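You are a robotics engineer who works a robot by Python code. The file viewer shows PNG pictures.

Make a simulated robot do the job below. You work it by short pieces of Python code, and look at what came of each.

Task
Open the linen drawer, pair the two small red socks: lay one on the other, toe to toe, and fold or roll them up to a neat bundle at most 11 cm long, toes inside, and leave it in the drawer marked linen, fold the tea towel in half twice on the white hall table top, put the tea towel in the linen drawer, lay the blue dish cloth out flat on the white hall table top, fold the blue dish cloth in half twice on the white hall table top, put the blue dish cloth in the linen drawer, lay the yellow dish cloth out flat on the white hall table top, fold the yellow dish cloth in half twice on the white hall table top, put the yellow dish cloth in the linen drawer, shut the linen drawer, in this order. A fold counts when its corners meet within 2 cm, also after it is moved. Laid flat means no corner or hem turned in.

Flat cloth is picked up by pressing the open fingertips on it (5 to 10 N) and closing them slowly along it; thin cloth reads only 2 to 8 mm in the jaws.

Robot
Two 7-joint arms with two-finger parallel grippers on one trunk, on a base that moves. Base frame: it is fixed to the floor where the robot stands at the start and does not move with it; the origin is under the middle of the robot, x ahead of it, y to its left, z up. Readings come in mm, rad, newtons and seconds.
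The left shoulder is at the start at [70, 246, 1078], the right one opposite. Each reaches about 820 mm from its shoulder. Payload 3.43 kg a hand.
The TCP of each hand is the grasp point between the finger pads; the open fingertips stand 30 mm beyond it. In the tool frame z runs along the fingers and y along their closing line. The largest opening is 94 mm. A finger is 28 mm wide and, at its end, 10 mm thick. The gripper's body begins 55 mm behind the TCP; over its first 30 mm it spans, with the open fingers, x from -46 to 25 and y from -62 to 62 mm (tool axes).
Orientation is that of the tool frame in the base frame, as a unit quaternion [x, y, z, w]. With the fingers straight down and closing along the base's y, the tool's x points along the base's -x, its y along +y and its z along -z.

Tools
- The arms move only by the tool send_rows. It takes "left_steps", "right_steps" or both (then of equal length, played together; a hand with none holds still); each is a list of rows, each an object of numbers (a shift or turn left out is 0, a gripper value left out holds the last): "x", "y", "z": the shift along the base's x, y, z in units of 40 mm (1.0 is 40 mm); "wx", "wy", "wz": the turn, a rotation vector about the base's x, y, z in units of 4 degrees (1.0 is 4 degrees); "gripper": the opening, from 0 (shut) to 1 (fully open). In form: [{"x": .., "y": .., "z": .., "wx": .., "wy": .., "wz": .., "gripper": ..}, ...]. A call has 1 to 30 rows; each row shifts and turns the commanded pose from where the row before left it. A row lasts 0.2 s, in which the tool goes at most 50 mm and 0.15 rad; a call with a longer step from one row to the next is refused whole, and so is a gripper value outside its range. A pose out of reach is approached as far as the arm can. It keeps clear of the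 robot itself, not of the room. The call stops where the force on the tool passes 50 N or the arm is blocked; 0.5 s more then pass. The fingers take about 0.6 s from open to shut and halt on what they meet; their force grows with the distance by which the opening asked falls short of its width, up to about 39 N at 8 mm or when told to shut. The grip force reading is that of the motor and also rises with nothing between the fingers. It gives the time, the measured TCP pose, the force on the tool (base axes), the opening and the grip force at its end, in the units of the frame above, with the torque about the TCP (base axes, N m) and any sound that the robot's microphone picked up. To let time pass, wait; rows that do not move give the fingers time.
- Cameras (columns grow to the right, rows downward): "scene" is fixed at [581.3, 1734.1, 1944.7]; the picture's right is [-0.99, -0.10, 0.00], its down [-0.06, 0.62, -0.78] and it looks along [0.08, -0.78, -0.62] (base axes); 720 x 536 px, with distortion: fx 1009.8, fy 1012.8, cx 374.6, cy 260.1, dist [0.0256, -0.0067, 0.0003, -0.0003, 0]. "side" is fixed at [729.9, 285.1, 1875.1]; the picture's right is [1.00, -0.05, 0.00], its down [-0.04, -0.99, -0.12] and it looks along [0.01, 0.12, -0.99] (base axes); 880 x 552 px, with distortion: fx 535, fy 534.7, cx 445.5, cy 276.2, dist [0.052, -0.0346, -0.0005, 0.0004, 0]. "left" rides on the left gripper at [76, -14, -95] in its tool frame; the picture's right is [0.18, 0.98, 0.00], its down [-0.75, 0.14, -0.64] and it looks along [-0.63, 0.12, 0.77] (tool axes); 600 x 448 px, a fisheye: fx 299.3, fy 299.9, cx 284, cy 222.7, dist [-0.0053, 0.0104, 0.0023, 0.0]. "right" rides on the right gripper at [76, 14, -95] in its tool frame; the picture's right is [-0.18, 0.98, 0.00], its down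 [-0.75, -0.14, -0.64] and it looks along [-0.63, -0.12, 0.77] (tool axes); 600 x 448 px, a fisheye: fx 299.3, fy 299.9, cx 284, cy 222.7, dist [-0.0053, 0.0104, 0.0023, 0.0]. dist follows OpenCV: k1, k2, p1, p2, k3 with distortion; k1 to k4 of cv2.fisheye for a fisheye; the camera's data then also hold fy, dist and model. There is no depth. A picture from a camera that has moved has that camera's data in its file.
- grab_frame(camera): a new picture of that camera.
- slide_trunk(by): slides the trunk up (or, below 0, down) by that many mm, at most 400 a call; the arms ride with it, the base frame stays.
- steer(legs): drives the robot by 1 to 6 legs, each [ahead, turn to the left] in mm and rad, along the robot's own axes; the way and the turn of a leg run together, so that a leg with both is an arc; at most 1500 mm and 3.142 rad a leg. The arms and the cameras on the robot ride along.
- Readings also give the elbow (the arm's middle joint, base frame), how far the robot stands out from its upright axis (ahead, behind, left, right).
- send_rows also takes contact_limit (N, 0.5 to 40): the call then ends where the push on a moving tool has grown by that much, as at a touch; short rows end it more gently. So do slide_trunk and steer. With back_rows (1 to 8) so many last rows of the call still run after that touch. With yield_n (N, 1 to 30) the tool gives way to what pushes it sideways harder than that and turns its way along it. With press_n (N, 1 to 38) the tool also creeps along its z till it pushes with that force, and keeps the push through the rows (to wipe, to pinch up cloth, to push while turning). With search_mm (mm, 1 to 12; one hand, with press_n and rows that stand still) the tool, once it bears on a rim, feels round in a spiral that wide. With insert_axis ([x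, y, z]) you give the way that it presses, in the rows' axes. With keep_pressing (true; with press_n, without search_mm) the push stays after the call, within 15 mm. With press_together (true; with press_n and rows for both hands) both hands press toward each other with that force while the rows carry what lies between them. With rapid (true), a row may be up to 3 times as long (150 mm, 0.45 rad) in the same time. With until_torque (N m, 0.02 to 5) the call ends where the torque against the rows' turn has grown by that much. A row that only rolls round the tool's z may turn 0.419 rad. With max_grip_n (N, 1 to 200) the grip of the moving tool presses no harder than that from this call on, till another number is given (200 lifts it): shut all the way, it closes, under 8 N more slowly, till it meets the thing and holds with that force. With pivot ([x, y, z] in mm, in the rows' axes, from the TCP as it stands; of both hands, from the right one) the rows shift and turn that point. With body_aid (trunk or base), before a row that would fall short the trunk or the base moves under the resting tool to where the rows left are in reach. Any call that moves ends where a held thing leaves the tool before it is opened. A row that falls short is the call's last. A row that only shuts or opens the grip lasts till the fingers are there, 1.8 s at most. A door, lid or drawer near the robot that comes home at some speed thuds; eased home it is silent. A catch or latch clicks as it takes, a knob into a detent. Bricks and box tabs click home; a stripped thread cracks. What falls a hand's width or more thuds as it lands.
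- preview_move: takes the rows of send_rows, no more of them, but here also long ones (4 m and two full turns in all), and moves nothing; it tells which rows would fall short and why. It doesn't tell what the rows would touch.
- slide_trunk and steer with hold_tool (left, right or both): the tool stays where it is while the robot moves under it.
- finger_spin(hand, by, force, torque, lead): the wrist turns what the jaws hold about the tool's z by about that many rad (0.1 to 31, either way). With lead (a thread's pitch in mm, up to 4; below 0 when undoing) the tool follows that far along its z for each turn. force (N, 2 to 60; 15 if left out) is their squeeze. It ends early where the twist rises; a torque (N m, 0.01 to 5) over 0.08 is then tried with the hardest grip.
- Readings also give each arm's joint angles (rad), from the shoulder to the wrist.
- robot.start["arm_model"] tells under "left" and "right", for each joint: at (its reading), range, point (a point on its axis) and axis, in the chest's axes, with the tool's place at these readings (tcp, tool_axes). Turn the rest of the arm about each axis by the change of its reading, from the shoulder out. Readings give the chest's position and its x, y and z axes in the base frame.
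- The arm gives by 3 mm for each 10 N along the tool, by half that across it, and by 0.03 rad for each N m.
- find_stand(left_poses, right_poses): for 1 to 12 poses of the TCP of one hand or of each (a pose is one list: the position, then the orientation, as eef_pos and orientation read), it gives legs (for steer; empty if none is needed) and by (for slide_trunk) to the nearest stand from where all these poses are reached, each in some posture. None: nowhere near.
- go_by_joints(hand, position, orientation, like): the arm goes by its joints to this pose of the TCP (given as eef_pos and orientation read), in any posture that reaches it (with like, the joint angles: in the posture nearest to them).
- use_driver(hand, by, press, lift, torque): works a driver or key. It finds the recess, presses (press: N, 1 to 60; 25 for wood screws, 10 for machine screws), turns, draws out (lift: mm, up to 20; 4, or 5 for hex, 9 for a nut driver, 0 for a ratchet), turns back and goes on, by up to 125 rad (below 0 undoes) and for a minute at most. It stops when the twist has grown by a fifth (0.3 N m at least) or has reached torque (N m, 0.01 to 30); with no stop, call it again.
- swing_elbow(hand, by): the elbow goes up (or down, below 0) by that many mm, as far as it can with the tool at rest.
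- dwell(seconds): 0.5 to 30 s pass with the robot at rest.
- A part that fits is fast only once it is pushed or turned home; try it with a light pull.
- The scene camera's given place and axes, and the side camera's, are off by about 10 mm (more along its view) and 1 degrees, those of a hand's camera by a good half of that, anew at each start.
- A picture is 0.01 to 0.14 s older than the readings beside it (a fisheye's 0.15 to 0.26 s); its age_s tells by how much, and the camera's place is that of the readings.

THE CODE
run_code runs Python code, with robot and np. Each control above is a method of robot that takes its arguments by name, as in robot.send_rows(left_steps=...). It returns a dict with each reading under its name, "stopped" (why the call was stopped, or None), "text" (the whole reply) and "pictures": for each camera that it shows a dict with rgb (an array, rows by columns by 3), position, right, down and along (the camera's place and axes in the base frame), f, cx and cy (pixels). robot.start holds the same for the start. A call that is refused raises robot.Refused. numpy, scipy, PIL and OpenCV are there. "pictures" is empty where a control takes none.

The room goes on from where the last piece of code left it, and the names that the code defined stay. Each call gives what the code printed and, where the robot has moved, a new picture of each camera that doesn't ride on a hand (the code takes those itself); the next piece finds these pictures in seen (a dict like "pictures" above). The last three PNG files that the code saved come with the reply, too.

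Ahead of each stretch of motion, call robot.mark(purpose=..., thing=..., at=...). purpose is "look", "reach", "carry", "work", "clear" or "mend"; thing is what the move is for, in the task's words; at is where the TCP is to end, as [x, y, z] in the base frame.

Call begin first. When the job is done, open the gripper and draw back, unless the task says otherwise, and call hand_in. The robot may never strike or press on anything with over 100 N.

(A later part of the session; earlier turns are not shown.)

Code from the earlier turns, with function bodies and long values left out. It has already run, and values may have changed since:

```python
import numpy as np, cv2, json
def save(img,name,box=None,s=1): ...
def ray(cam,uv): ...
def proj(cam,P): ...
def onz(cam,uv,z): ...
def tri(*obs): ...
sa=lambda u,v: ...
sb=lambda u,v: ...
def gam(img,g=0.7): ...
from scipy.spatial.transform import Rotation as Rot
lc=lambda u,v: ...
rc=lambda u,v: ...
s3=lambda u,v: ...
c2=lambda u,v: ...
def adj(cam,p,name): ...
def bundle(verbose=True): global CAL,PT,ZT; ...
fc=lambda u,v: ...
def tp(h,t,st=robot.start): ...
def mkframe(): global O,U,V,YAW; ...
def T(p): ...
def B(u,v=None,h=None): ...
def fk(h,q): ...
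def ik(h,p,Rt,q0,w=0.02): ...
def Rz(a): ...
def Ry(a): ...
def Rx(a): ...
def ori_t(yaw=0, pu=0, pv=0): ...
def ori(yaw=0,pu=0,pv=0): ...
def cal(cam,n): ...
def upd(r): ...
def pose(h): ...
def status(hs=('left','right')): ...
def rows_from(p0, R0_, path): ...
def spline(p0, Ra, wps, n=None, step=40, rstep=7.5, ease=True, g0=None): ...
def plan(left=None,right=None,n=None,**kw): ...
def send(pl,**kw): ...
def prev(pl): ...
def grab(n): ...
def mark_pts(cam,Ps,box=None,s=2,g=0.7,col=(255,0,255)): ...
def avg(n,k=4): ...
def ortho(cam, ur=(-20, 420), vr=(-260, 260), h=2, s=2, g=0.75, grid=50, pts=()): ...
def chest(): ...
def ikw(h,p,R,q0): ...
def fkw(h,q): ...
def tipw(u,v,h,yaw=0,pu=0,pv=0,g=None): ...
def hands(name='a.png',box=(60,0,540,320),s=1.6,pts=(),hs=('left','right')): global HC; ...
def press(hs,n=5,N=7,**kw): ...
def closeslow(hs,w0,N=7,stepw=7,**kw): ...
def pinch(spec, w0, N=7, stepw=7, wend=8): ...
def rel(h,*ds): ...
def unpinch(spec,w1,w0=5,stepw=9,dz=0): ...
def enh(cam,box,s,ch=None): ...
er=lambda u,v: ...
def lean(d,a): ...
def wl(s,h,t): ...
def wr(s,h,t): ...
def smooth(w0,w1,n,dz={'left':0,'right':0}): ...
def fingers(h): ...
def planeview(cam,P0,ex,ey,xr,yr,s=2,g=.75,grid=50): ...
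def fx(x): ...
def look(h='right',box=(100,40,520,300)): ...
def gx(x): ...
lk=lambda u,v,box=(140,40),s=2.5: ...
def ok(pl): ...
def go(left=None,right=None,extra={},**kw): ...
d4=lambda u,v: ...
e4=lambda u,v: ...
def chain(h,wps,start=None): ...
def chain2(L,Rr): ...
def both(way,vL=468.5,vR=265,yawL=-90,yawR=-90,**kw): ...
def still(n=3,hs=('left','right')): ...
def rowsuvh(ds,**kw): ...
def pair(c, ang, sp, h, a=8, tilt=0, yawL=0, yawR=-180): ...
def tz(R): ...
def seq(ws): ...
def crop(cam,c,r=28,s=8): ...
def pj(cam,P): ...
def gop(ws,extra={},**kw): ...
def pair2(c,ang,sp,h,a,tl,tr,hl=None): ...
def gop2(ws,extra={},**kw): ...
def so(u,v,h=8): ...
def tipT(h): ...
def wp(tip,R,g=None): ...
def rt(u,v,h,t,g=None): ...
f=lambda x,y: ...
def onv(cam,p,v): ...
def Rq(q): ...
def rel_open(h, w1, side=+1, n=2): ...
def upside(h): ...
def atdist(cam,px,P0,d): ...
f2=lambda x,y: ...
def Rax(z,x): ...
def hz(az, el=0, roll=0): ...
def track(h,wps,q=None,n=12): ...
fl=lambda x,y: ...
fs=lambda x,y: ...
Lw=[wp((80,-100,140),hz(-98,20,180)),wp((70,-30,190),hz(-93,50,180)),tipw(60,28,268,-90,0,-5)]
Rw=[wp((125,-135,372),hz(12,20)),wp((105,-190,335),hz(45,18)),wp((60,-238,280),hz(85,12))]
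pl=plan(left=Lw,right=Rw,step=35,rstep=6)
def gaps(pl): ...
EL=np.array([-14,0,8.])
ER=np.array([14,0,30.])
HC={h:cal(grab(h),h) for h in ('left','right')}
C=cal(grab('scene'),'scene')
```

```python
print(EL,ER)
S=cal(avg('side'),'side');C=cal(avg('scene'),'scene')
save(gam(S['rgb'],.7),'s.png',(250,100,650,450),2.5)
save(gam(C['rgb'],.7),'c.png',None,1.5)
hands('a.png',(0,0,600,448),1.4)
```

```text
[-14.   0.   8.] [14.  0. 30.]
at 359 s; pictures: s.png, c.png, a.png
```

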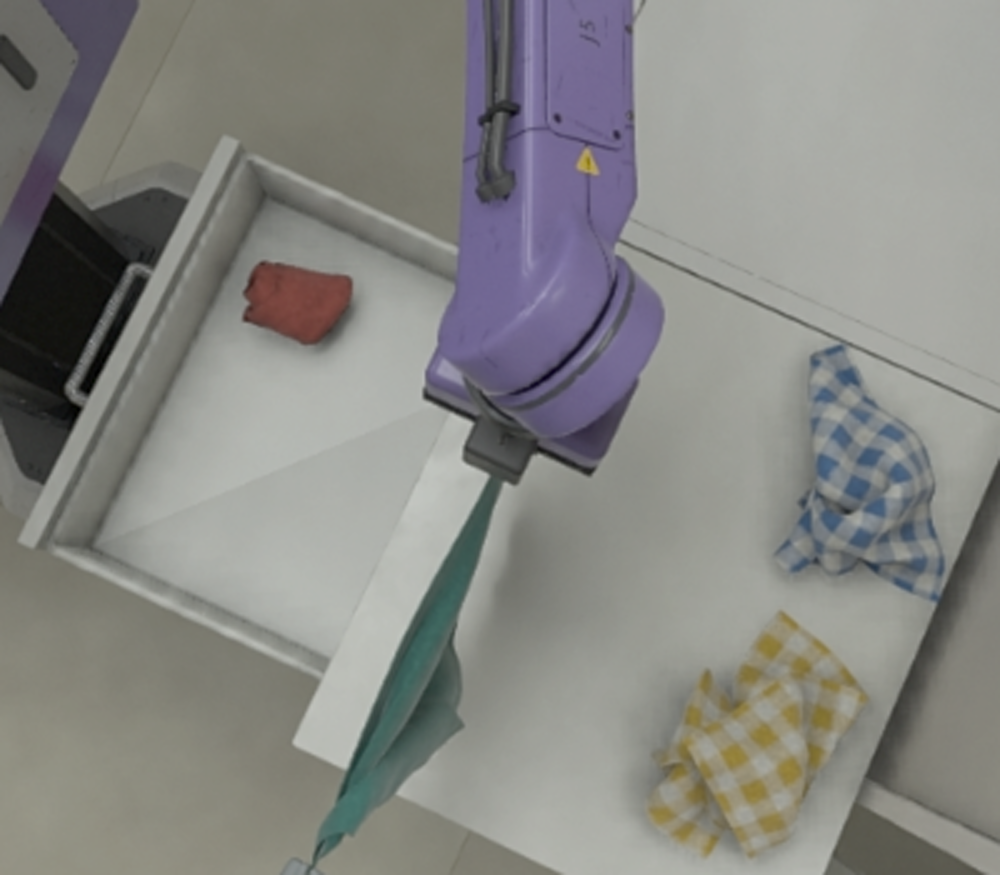

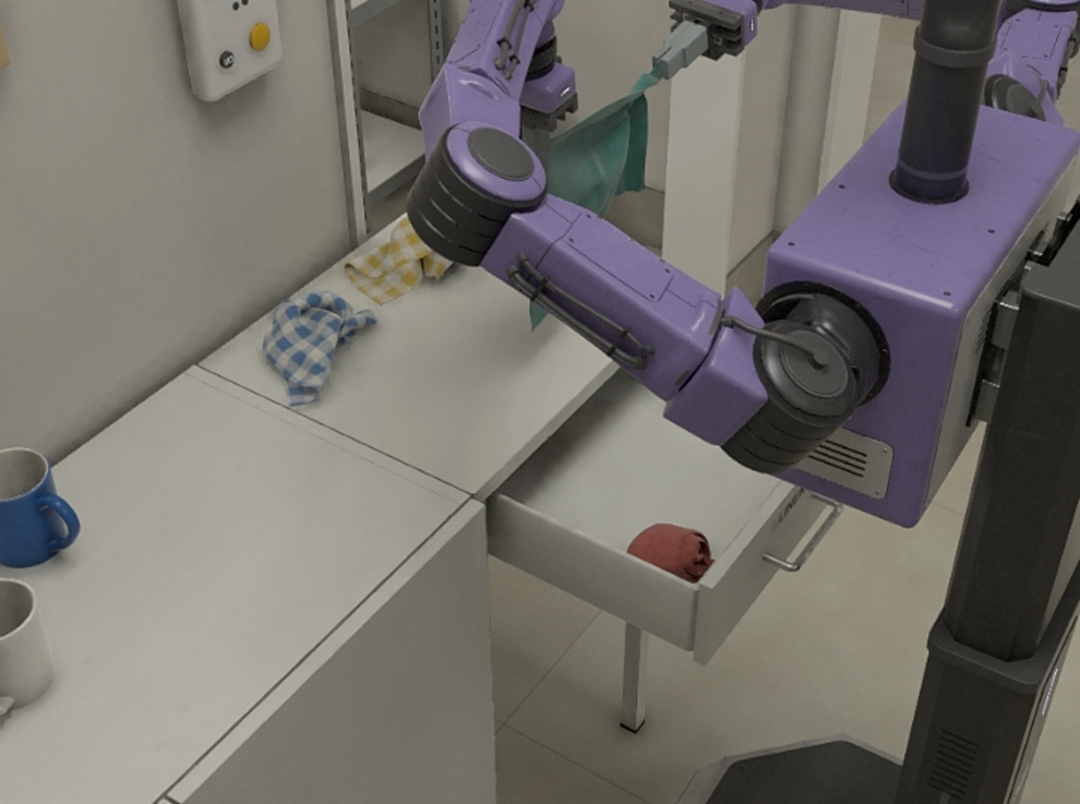

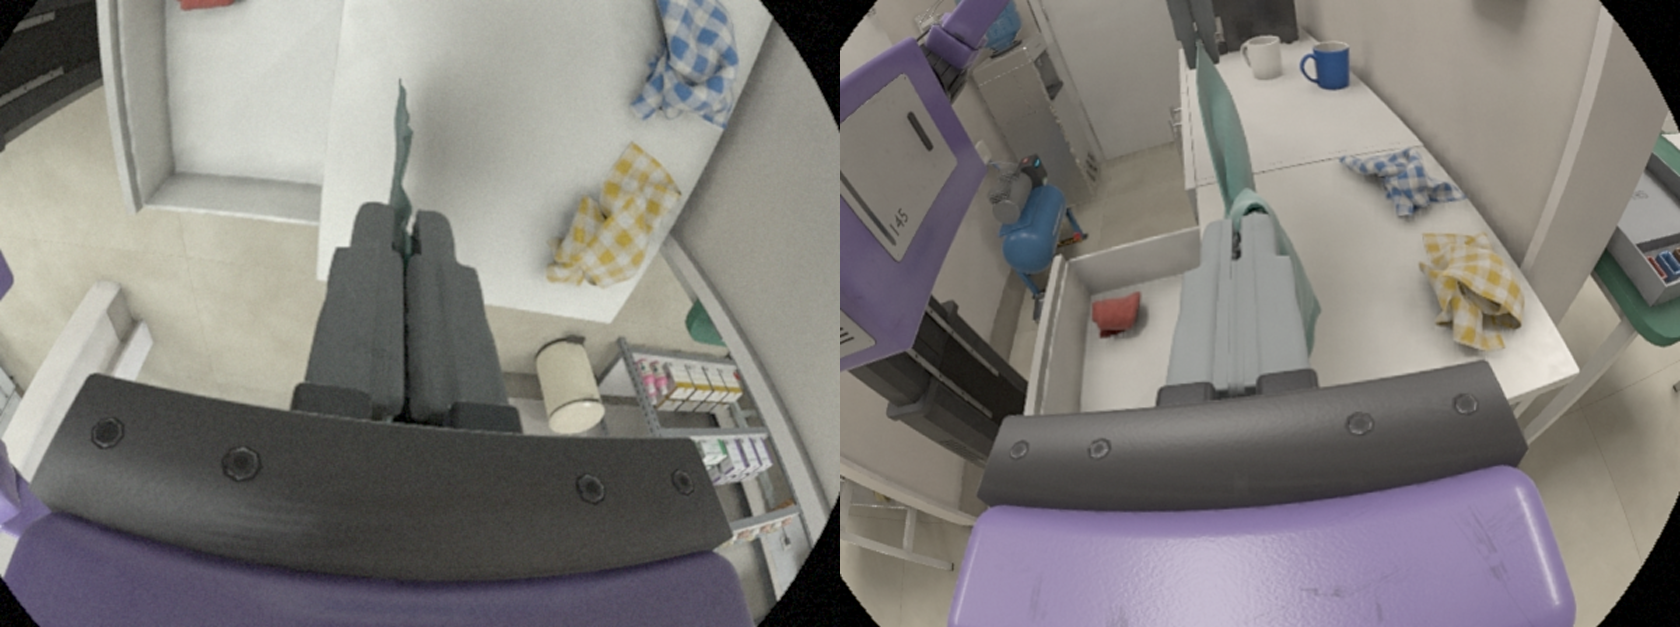

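```python
S=cal(avg('side',8),'side');C=cal(avg('scene',8),'scene')
a=cv2.resize(gam(S['rgb'],.6)[330:480,345:465],None,fx=6,fy=6,interpolation=cv2.INTER_CUBIC)
b=cv2.resize(gam(C['rgb'],.6)[20:170,345:465],None,fx=6,fy=6,interpolation=cv2.INTER_CUBIC)
save(np.hstack([a,b]),'a.png')
HC={h:cal(avg(h,6),h) for h in ('left','right')}
save(gam(HC['right']['rgb'],.6),'b.png',(220,0,380,270),4)
save(np.hstack([enh(S,(345,330,465,480),6,1),enh(C,(345,20,465,170),6,1)]),'c.png')
```

```text
at 361 s; pictures: a.png, b.png, c.png
```

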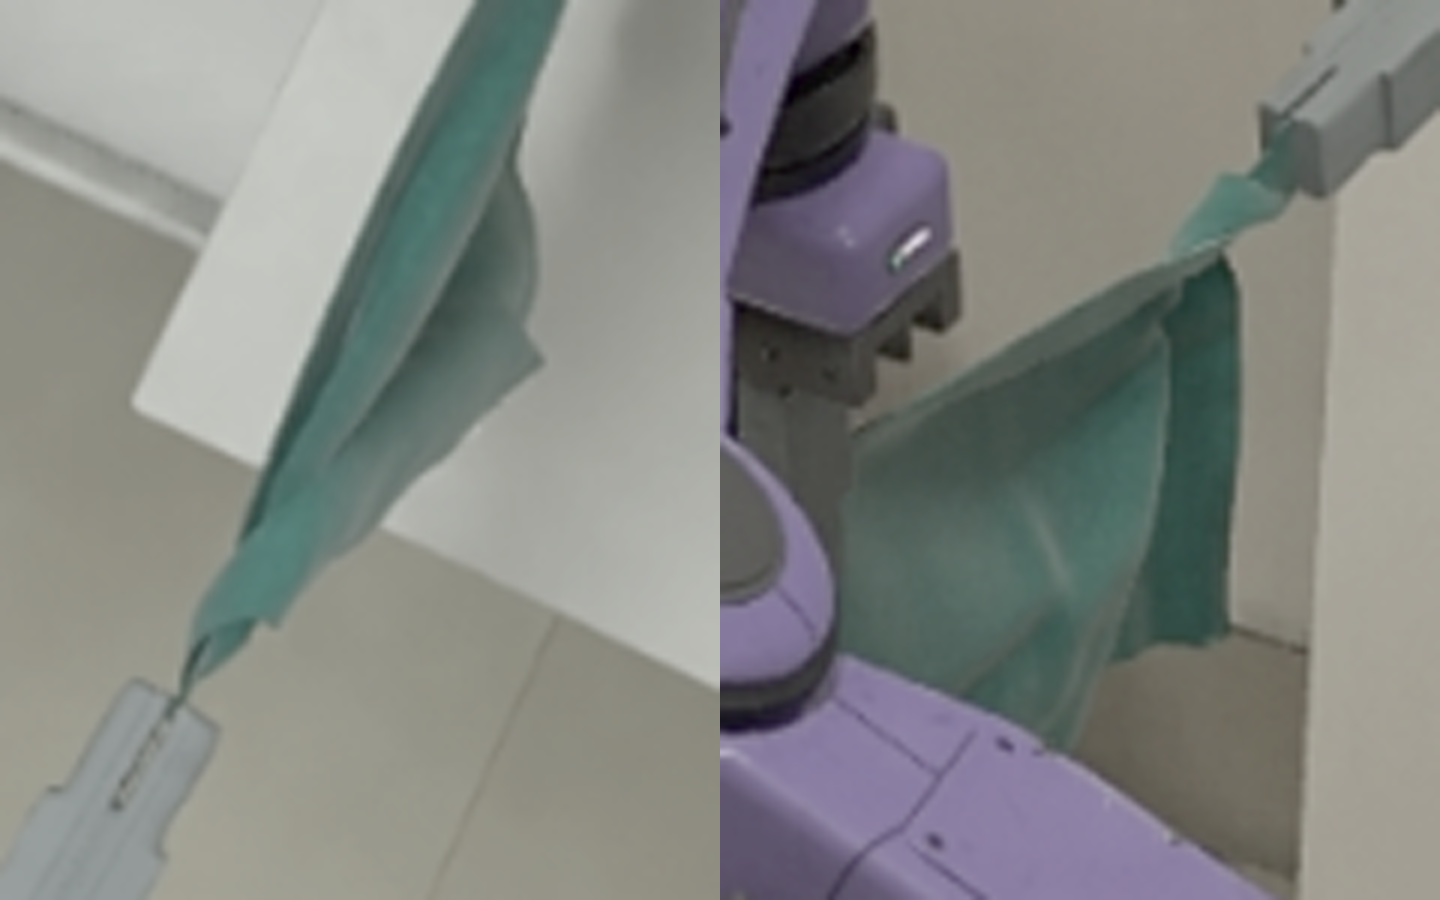

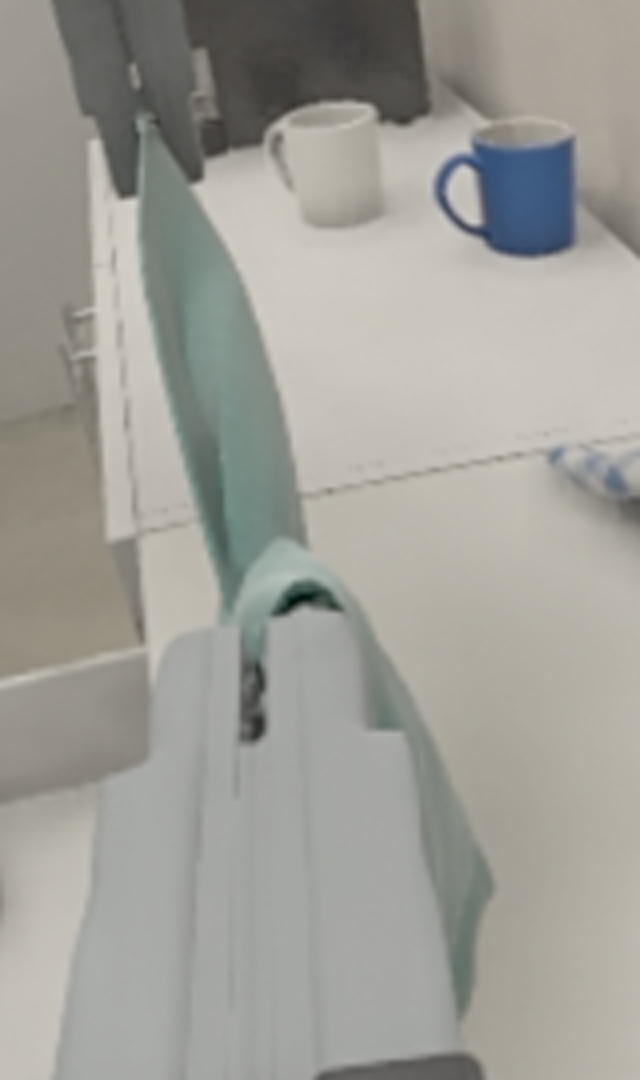

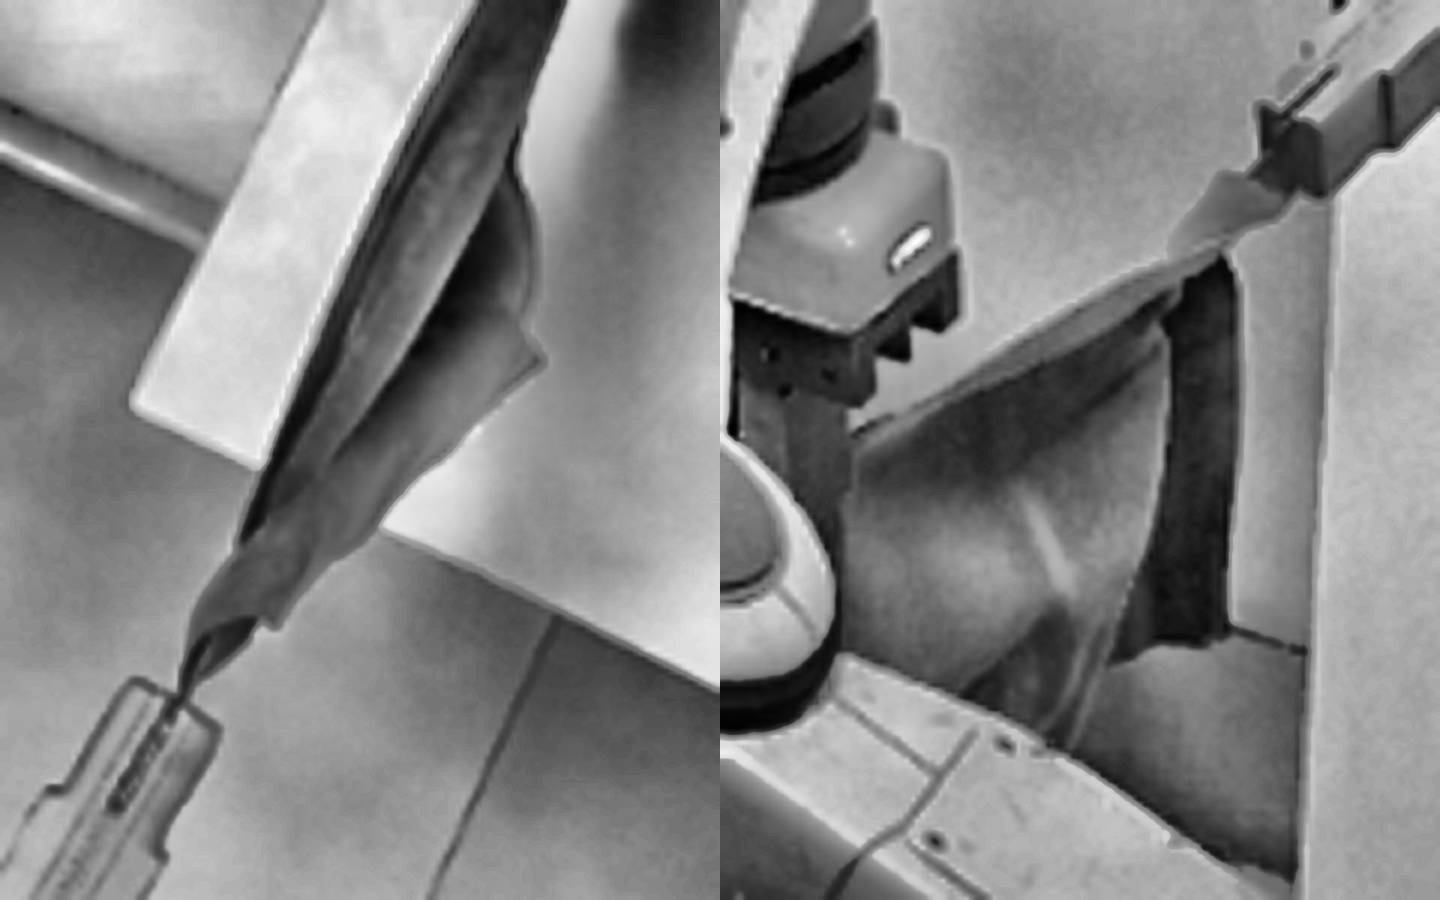

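```python
Lw=[wp((30,27,255),ori(-90,0,-5)),wp((0,27,243),ori(-90,0,-5)),wp((-25,27,235),ori(-90,0,-5))]
Rw=[wp((30,-236,270),hz(85,12,60)),wp((0,-236,262),hz(85,12,120)),wp((-25,-238,255),hz(85,12,178))]
pl=plan(left=Lw,right=Rw,n=24)
print(ok(pl));track('right',Rw)
ER=np.array([0,0,30.]);print(gaps(pl))
```

```text
True
[ 2.02  1.67  1.11  1.88  2.45  1.47 -0.87] (np.float64(9.922715861416209e-06),)
[2.09 1.79 1.06 1.98 2.38 1.48 0.21] (np.float64(8.332785745688924e-06),)
[2.11 1.9  1.05 2.05 2.31 1.52 1.24] (np.float64(8.496973296973571e-06),)
[253. 253. 253. 252. 252. 252. 251. 251. 251. 251. 251. 251. 251. 251. 251. 251. 251. 251. 252. 252. 252. 252. 253. 253.]
at 361 s; pictures: scene, side
```

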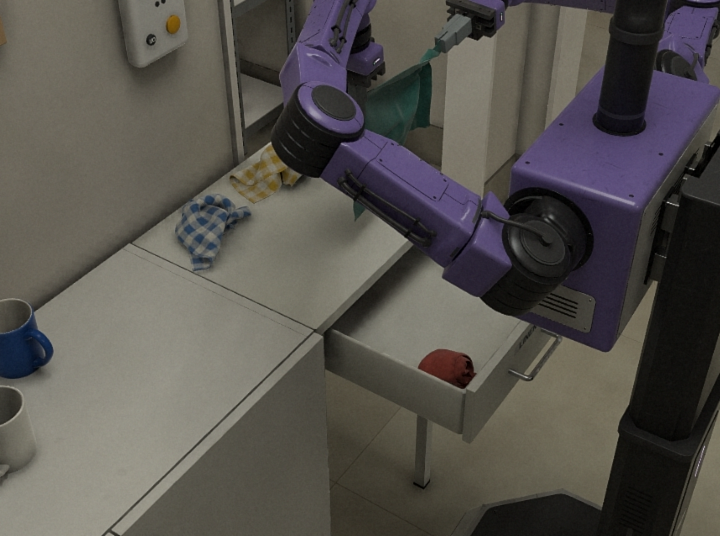

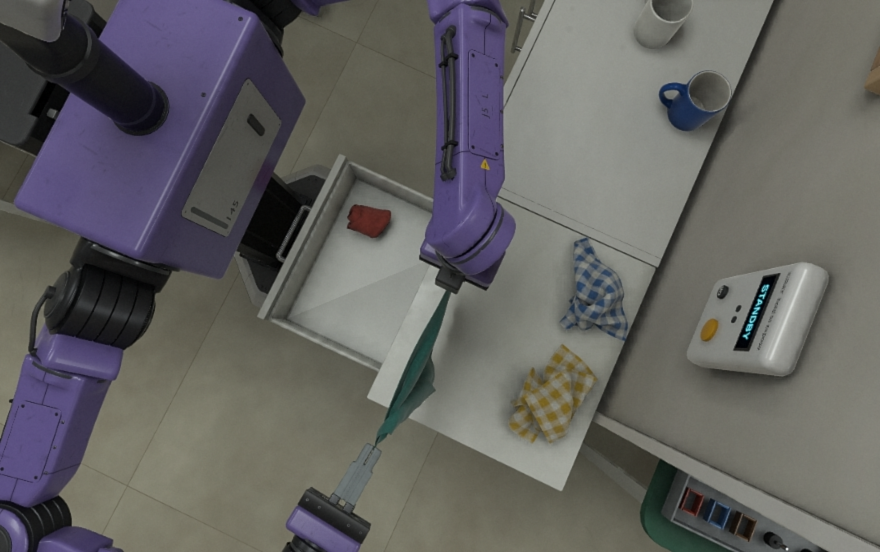

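```python
robot.mark(purpose='mend',thing='tea towel',at=[float(x) for x in Rw[-1][0]])
send(pl);status()
S=cal(avg('side',4),'side');C=cal(avg('scene',4),'scene')
save(np.hstack([cv2.resize(gam(S['rgb'],.6)[230:470,290:470],None,fx=4,fy=4,interpolation=cv2.INTER_CUBIC),cv2.resize(gam(C['rgb'],.6)[30:270,340:520],None,fx=4,fy=4,interpolation=cv2.INTER_CUBIC)]),'b.png')
hands('a.png',(0,0,600,448),1.4)
```

```text
left tcp [-24.8  28.9 265.1] tip [-24.8  26.5 235.2] z [ 0.   -0.08 -1.  ] x [ 0.    1.   -0.08] F [ 0.2 -0.7 -0.6] w 5.8 g 38.7 q [ 2.14  0.38  1.39  1.87 -0.54 -1.67  0.3 ]
right tcp [ -27.8 -267.7  261.1] tip [ -25.1 -238.4  254.9] z [ 0.09  0.97 -0.2 ] x [ 0.02 -0.21 -0.98] F [ 2.9 -3.2  1.4] w 1.4 g 38.8 q [2.11 1.9  1.05 2.05 2.31 1.52 1.24]
t 365.9 stopped None chest [-413.   28.  328.]
at 372 s; pictures: scene, side, b.png, a.png
```

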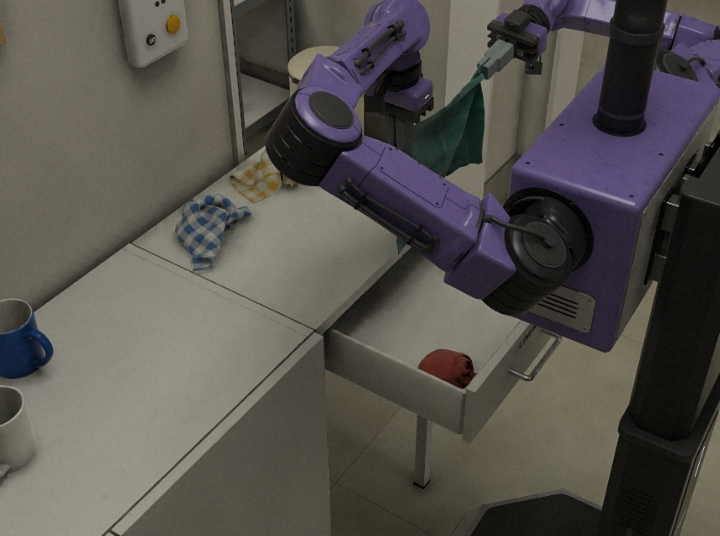

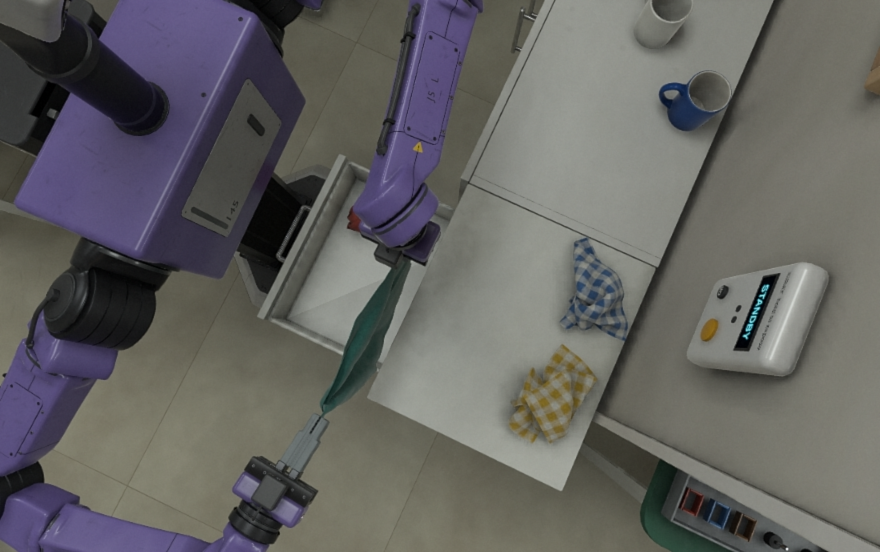

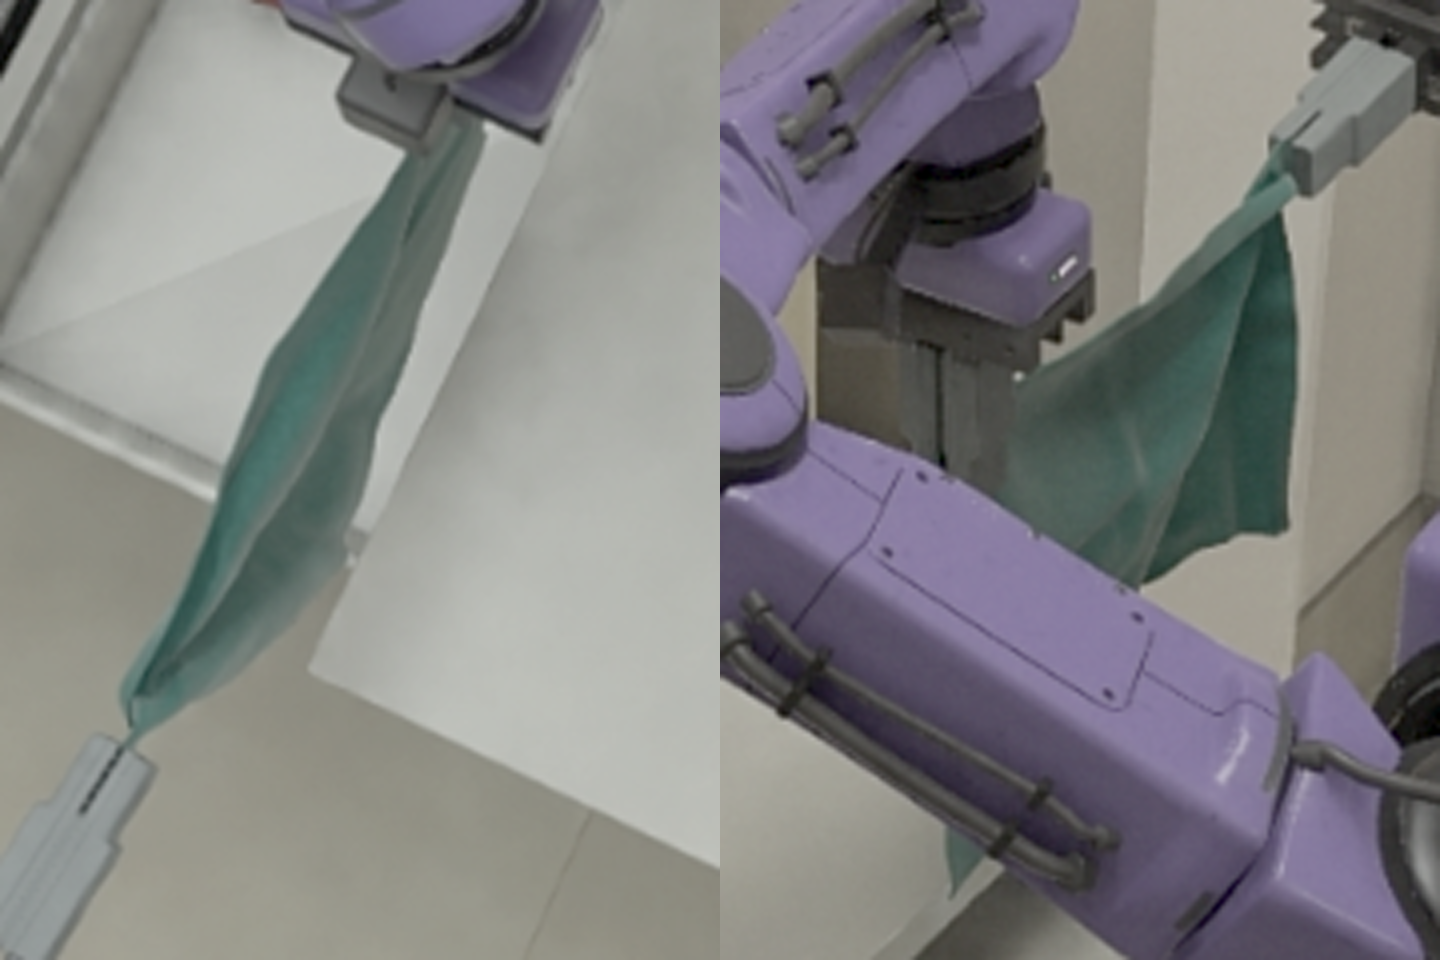

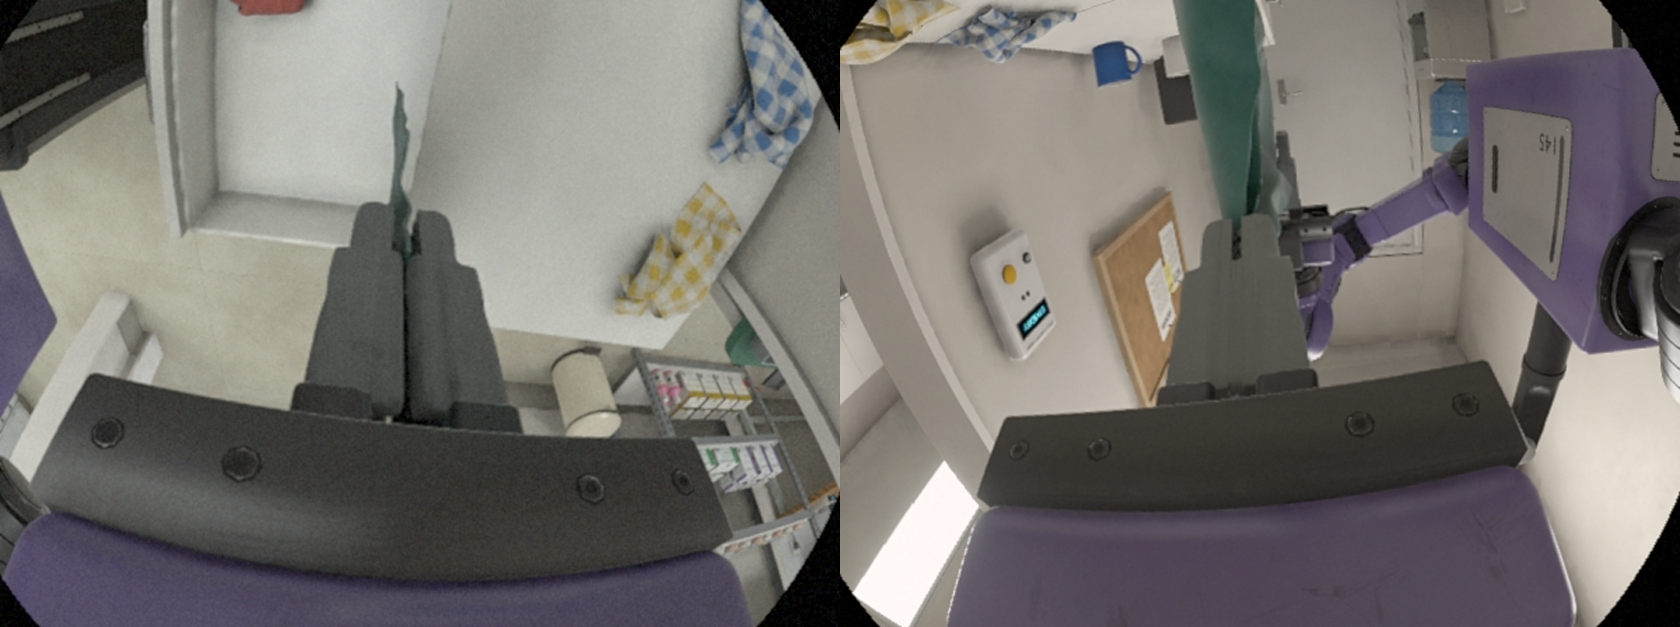

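```python
status()
S=cal(avg('side',4),'side');C=cal(avg('scene',6),'scene')
def onu(cam,p,u):
    d=ray(cam,p);o=cam['position'];return T(o+d*((u-T(o)[0])/(d@U))).round(1)
for u in (-45,-25,-5,15,35):
    print(u,onu(C,(482,163),u),onu(C,(398,254),u))
save(planeview(C,B(-25,0,0),-V,np.array([0,0,1.]),(-100,320),(-30,320),s=2.5),'a.png')
HC={h:cal(avg(h,4),h) for h in ('left','right')}
save(gam(HC['right']['rgb'],.6),'b.png',(200,0,400,250),4)
```

```text
left tcp [-24.8  28.9 265.1] tip [-24.8  26.5 235.2] z [ 0.   -0.08 -1.  ] x [ 0.    1.   -0.08] F [ 0.2 -0.7 -0.6] w 5.8 g 38.7 q [ 2.14  0.38  1.39  1.87 -0.54 -1.67  0.3 ]
right tcp [ -27.8 -267.7  261.1] tip [ -25.1 -238.4  254.9] z [ 0.09  0.97 -0.2 ] x [ 0.02 -0.21 -0.98] F [ 2.9 -3.2  1.4] w 1.4 g 38.8 q [2.11 1.9  1.05 2.05 2.31 1.52 1.24]
t 365.9 stopped None chest [-413.   28.  328.]
-45 [ -45.  -229.7   80.4] [-45.   53.9  58. ]
-25 [ -25.  -270.9   50.1] [-25.   21.1  27.2]
-5 [  -5.  -312.    19.9] [ -5.  -11.7  -3.7]
15 [  15.  -353.2  -10.3] [ 15.  -44.5 -34.6]
35 [  35.  -394.4  -40.5] [ 35.  -77.3 -65.5]
at 375 s; pictures: a.png, b.png
```

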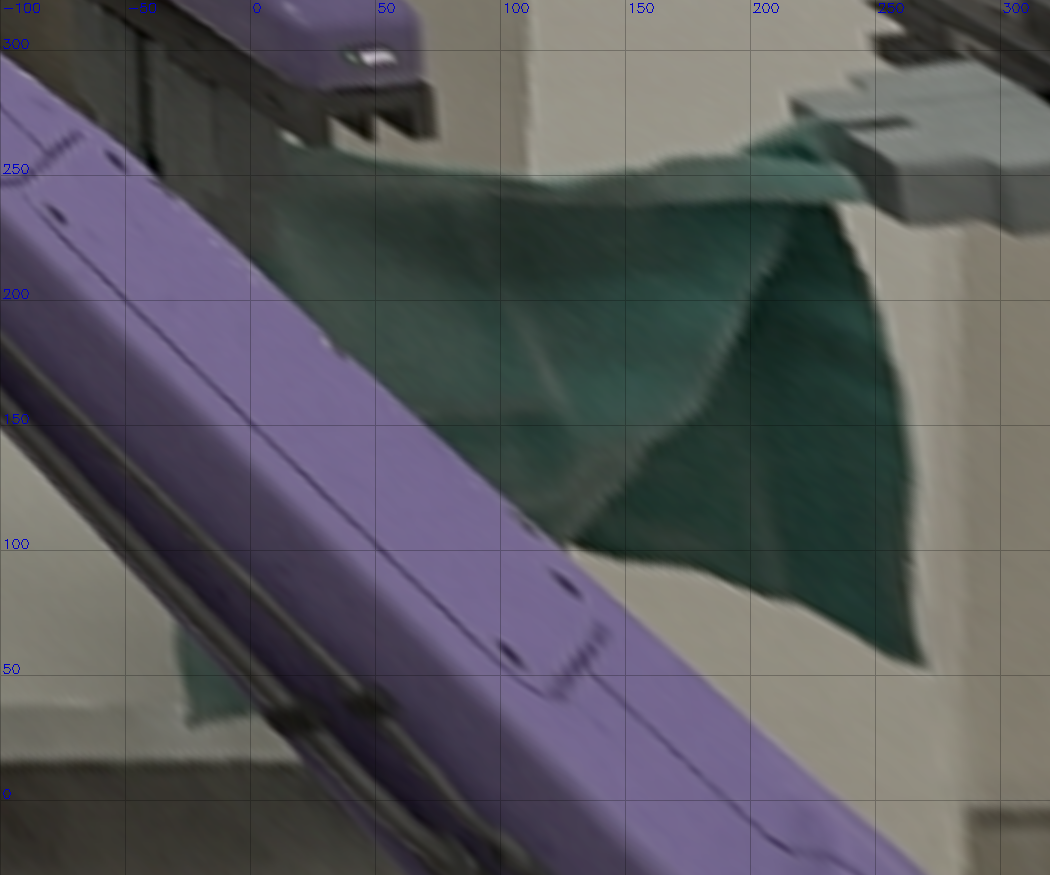

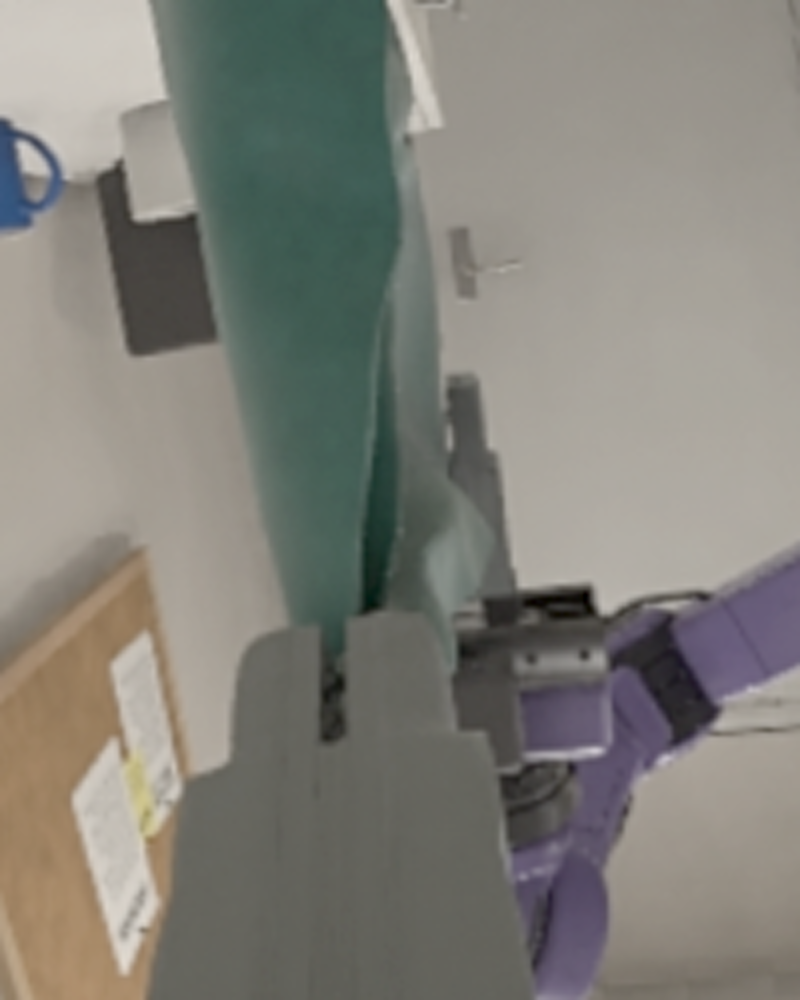

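```python
Lw=[wp((-32,27,210),ori(-90,0,-3)),wp((-35,27,188),ori(-90,0,0))]
Rw=[wp((-32,-241,231),hz(87,27,178)),wp((-35,-245,211),hz(88,42,178))]
pl=plan(left=Lw,right=Rw,n=8)
print(ok(pl));track('right',Rw);print(gaps(pl))
robot.mark(purpose='work',thing='tea towel',at=[float(x) for x in Rw[-1][0]])
send(pl);status()
S=cal(avg('side',4),'side');C=cal(avg('scene',4),'scene')
save(np.hstack([cv2.resize(gam(S['rgb'],.6)[230:470,290:470],None,fx=4,fy=4,interpolation=cv2.INTER_CUBIC),cv2.resize(gam(C['rgb'],.6)[50:290,340:520],None,fx=4,fy=4,interpolation=cv2.INTER_CUBIC)]),'b.png')
hands('a.png',(0,0,600,448),1.4)
```

```text
True
[2.05 1.86 1.18 2.09 2.06 1.59 1.34] (np.float64(6.77601223363591e-06),)
[1.97 1.81 1.31 2.14 1.83 1.65 1.45] (np.float64(8.809874837602425e-06),)
[253. 254. 255. 255. 256. 257. 258. 258.]
left tcp [-35.7  27.  218.5] tip [-35.6  26.9 188.5] z [ 0.   -0.01 -1.  ] x [-0.    1.   -0.01] F [ 0.1 -0.  -0.4] w 5.8 g 39.7 q [ 2.1   0.33  1.33  1.91 -0.63 -1.62  0.35]
right tcp [ -35.3 -267.5  231.1] tip [ -34.4 -245.4  210.9] z [ 0.03  0.74 -0.67] x [ 0.01 -0.67 -0.74] F [ 1.4 -1.   0.2] w 1.4 g 39.1 q [2.06 1.81 1.24 2.14 1.8  1.66 1.46]
t 376.7 stopped None chest [-413.   28.  328.]
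at 383 s; pictures: scene, side, b.png, a.png
```

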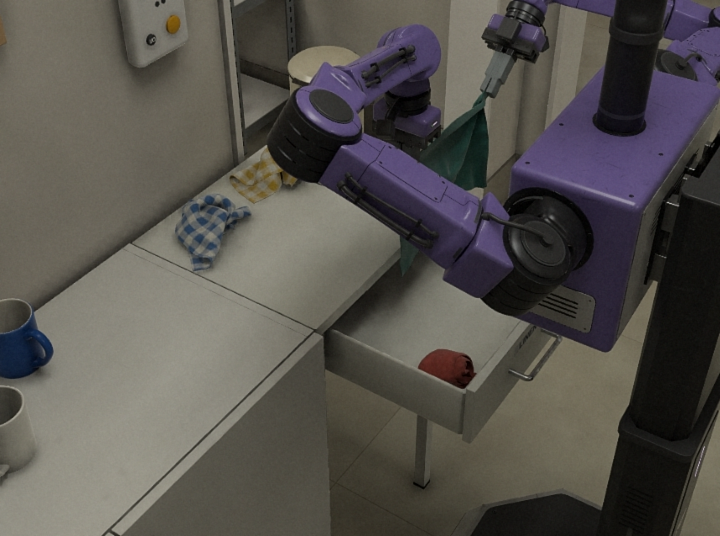

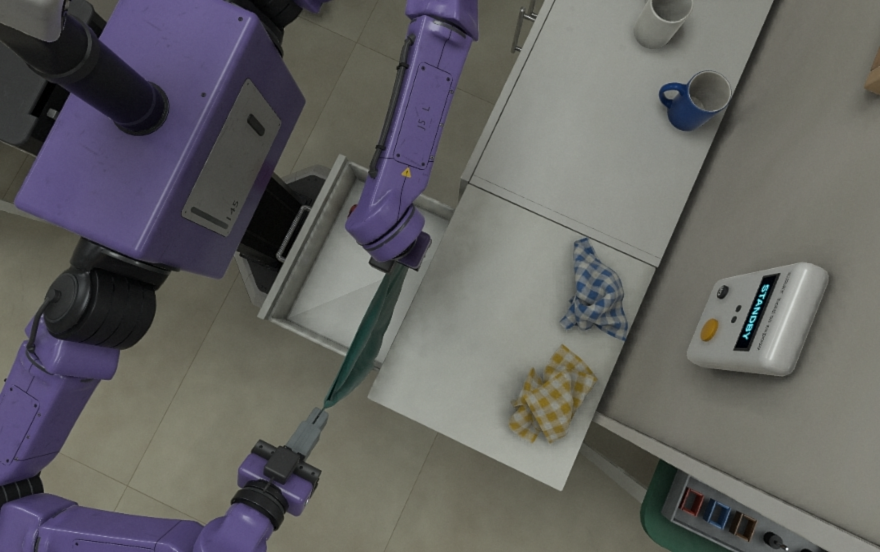

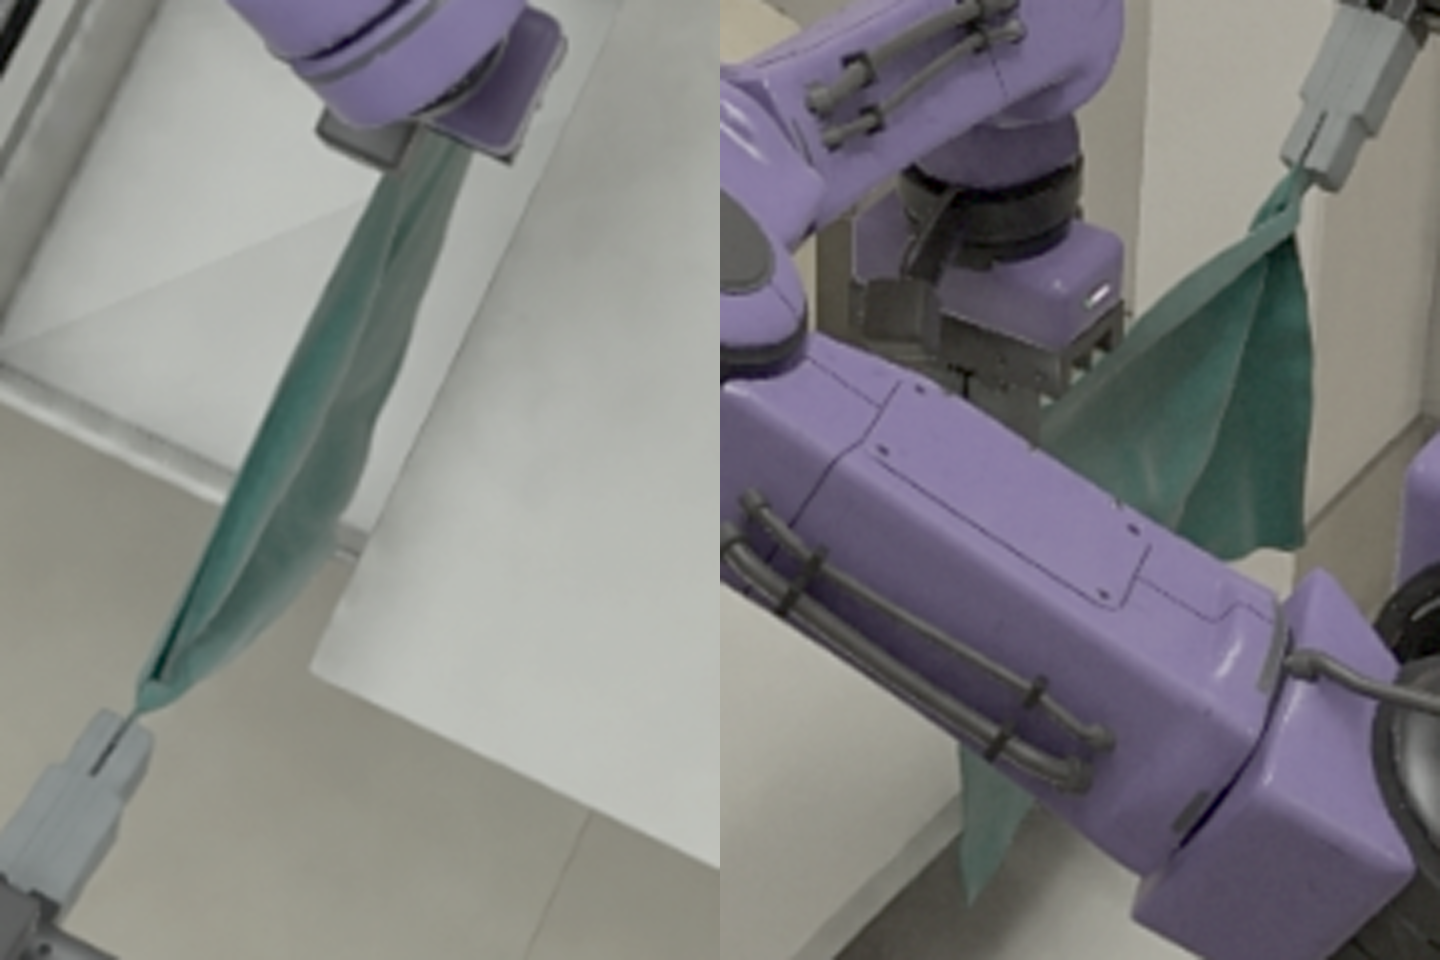

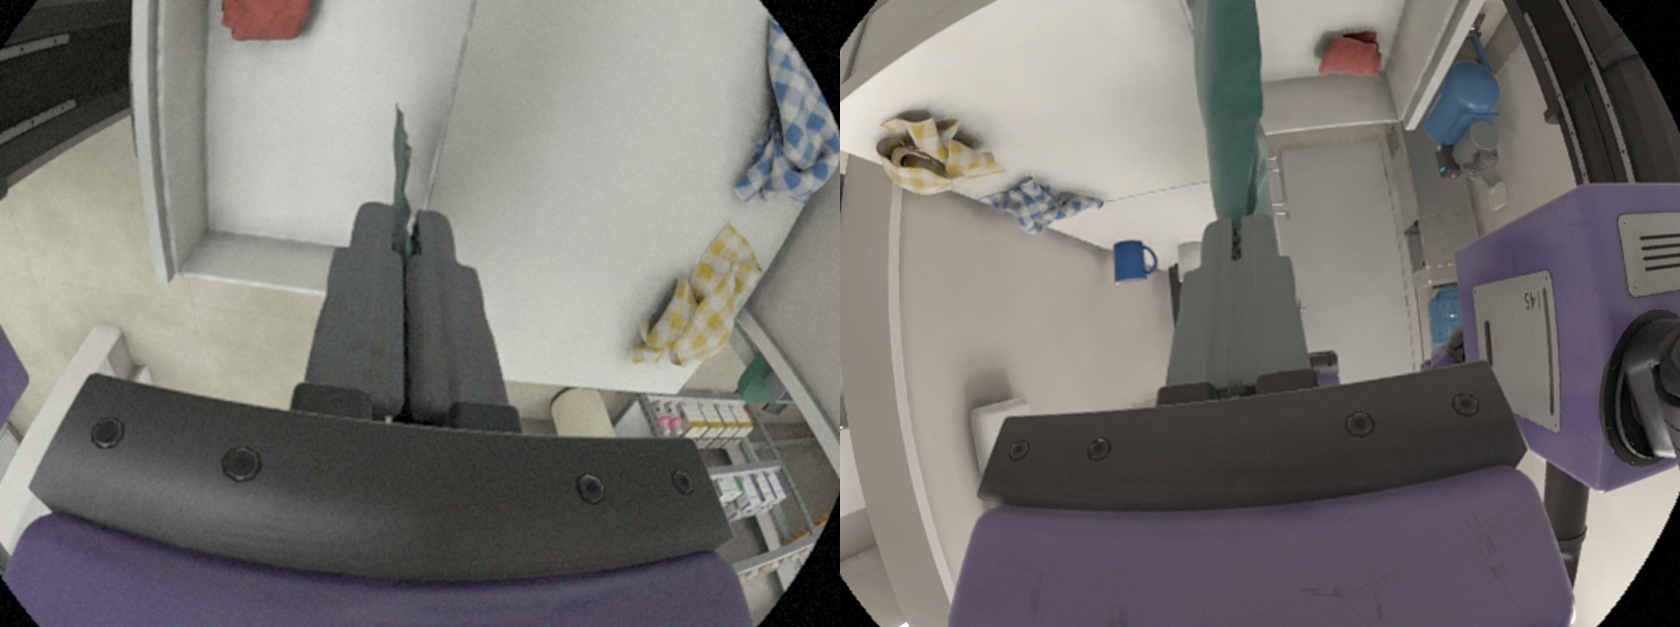

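```python
S=cal(avg('side',10),'side');C=cal(avg('scene',10),'scene')
a=cv2.resize(gam(S['rgb'],.55)[360:430,305:365],None,fx=12,fy=12,interpolation=cv2.INTER_CUBIC)
b=cv2.resize(gam(C['rgb'],.55)[80:150,450:510],None,fx=12,fy=12,interpolation=cv2.INTER_CUBIC)
save(np.hstack([a,b]),'a.png')
HC={h:cal(avg(h,6),h) for h in ('left','right')}
save(np.hstack([cv2.resize(gam(HC['right']['rgb'],.6)[60:190,245:325],None,fx=8,fy=8,interpolation=cv2.INTER_CUBIC),enh(HC['right'],(245,60,325,190),8,1)]),'b.png')
save(planeview(C,B(-35,0,0),-V,np.array([0,0,1.]),(-100,320),(-50,300),s=2.5),'c.png')
```

```text
at 383 s; pictures: a.png, b.png, c.png
```

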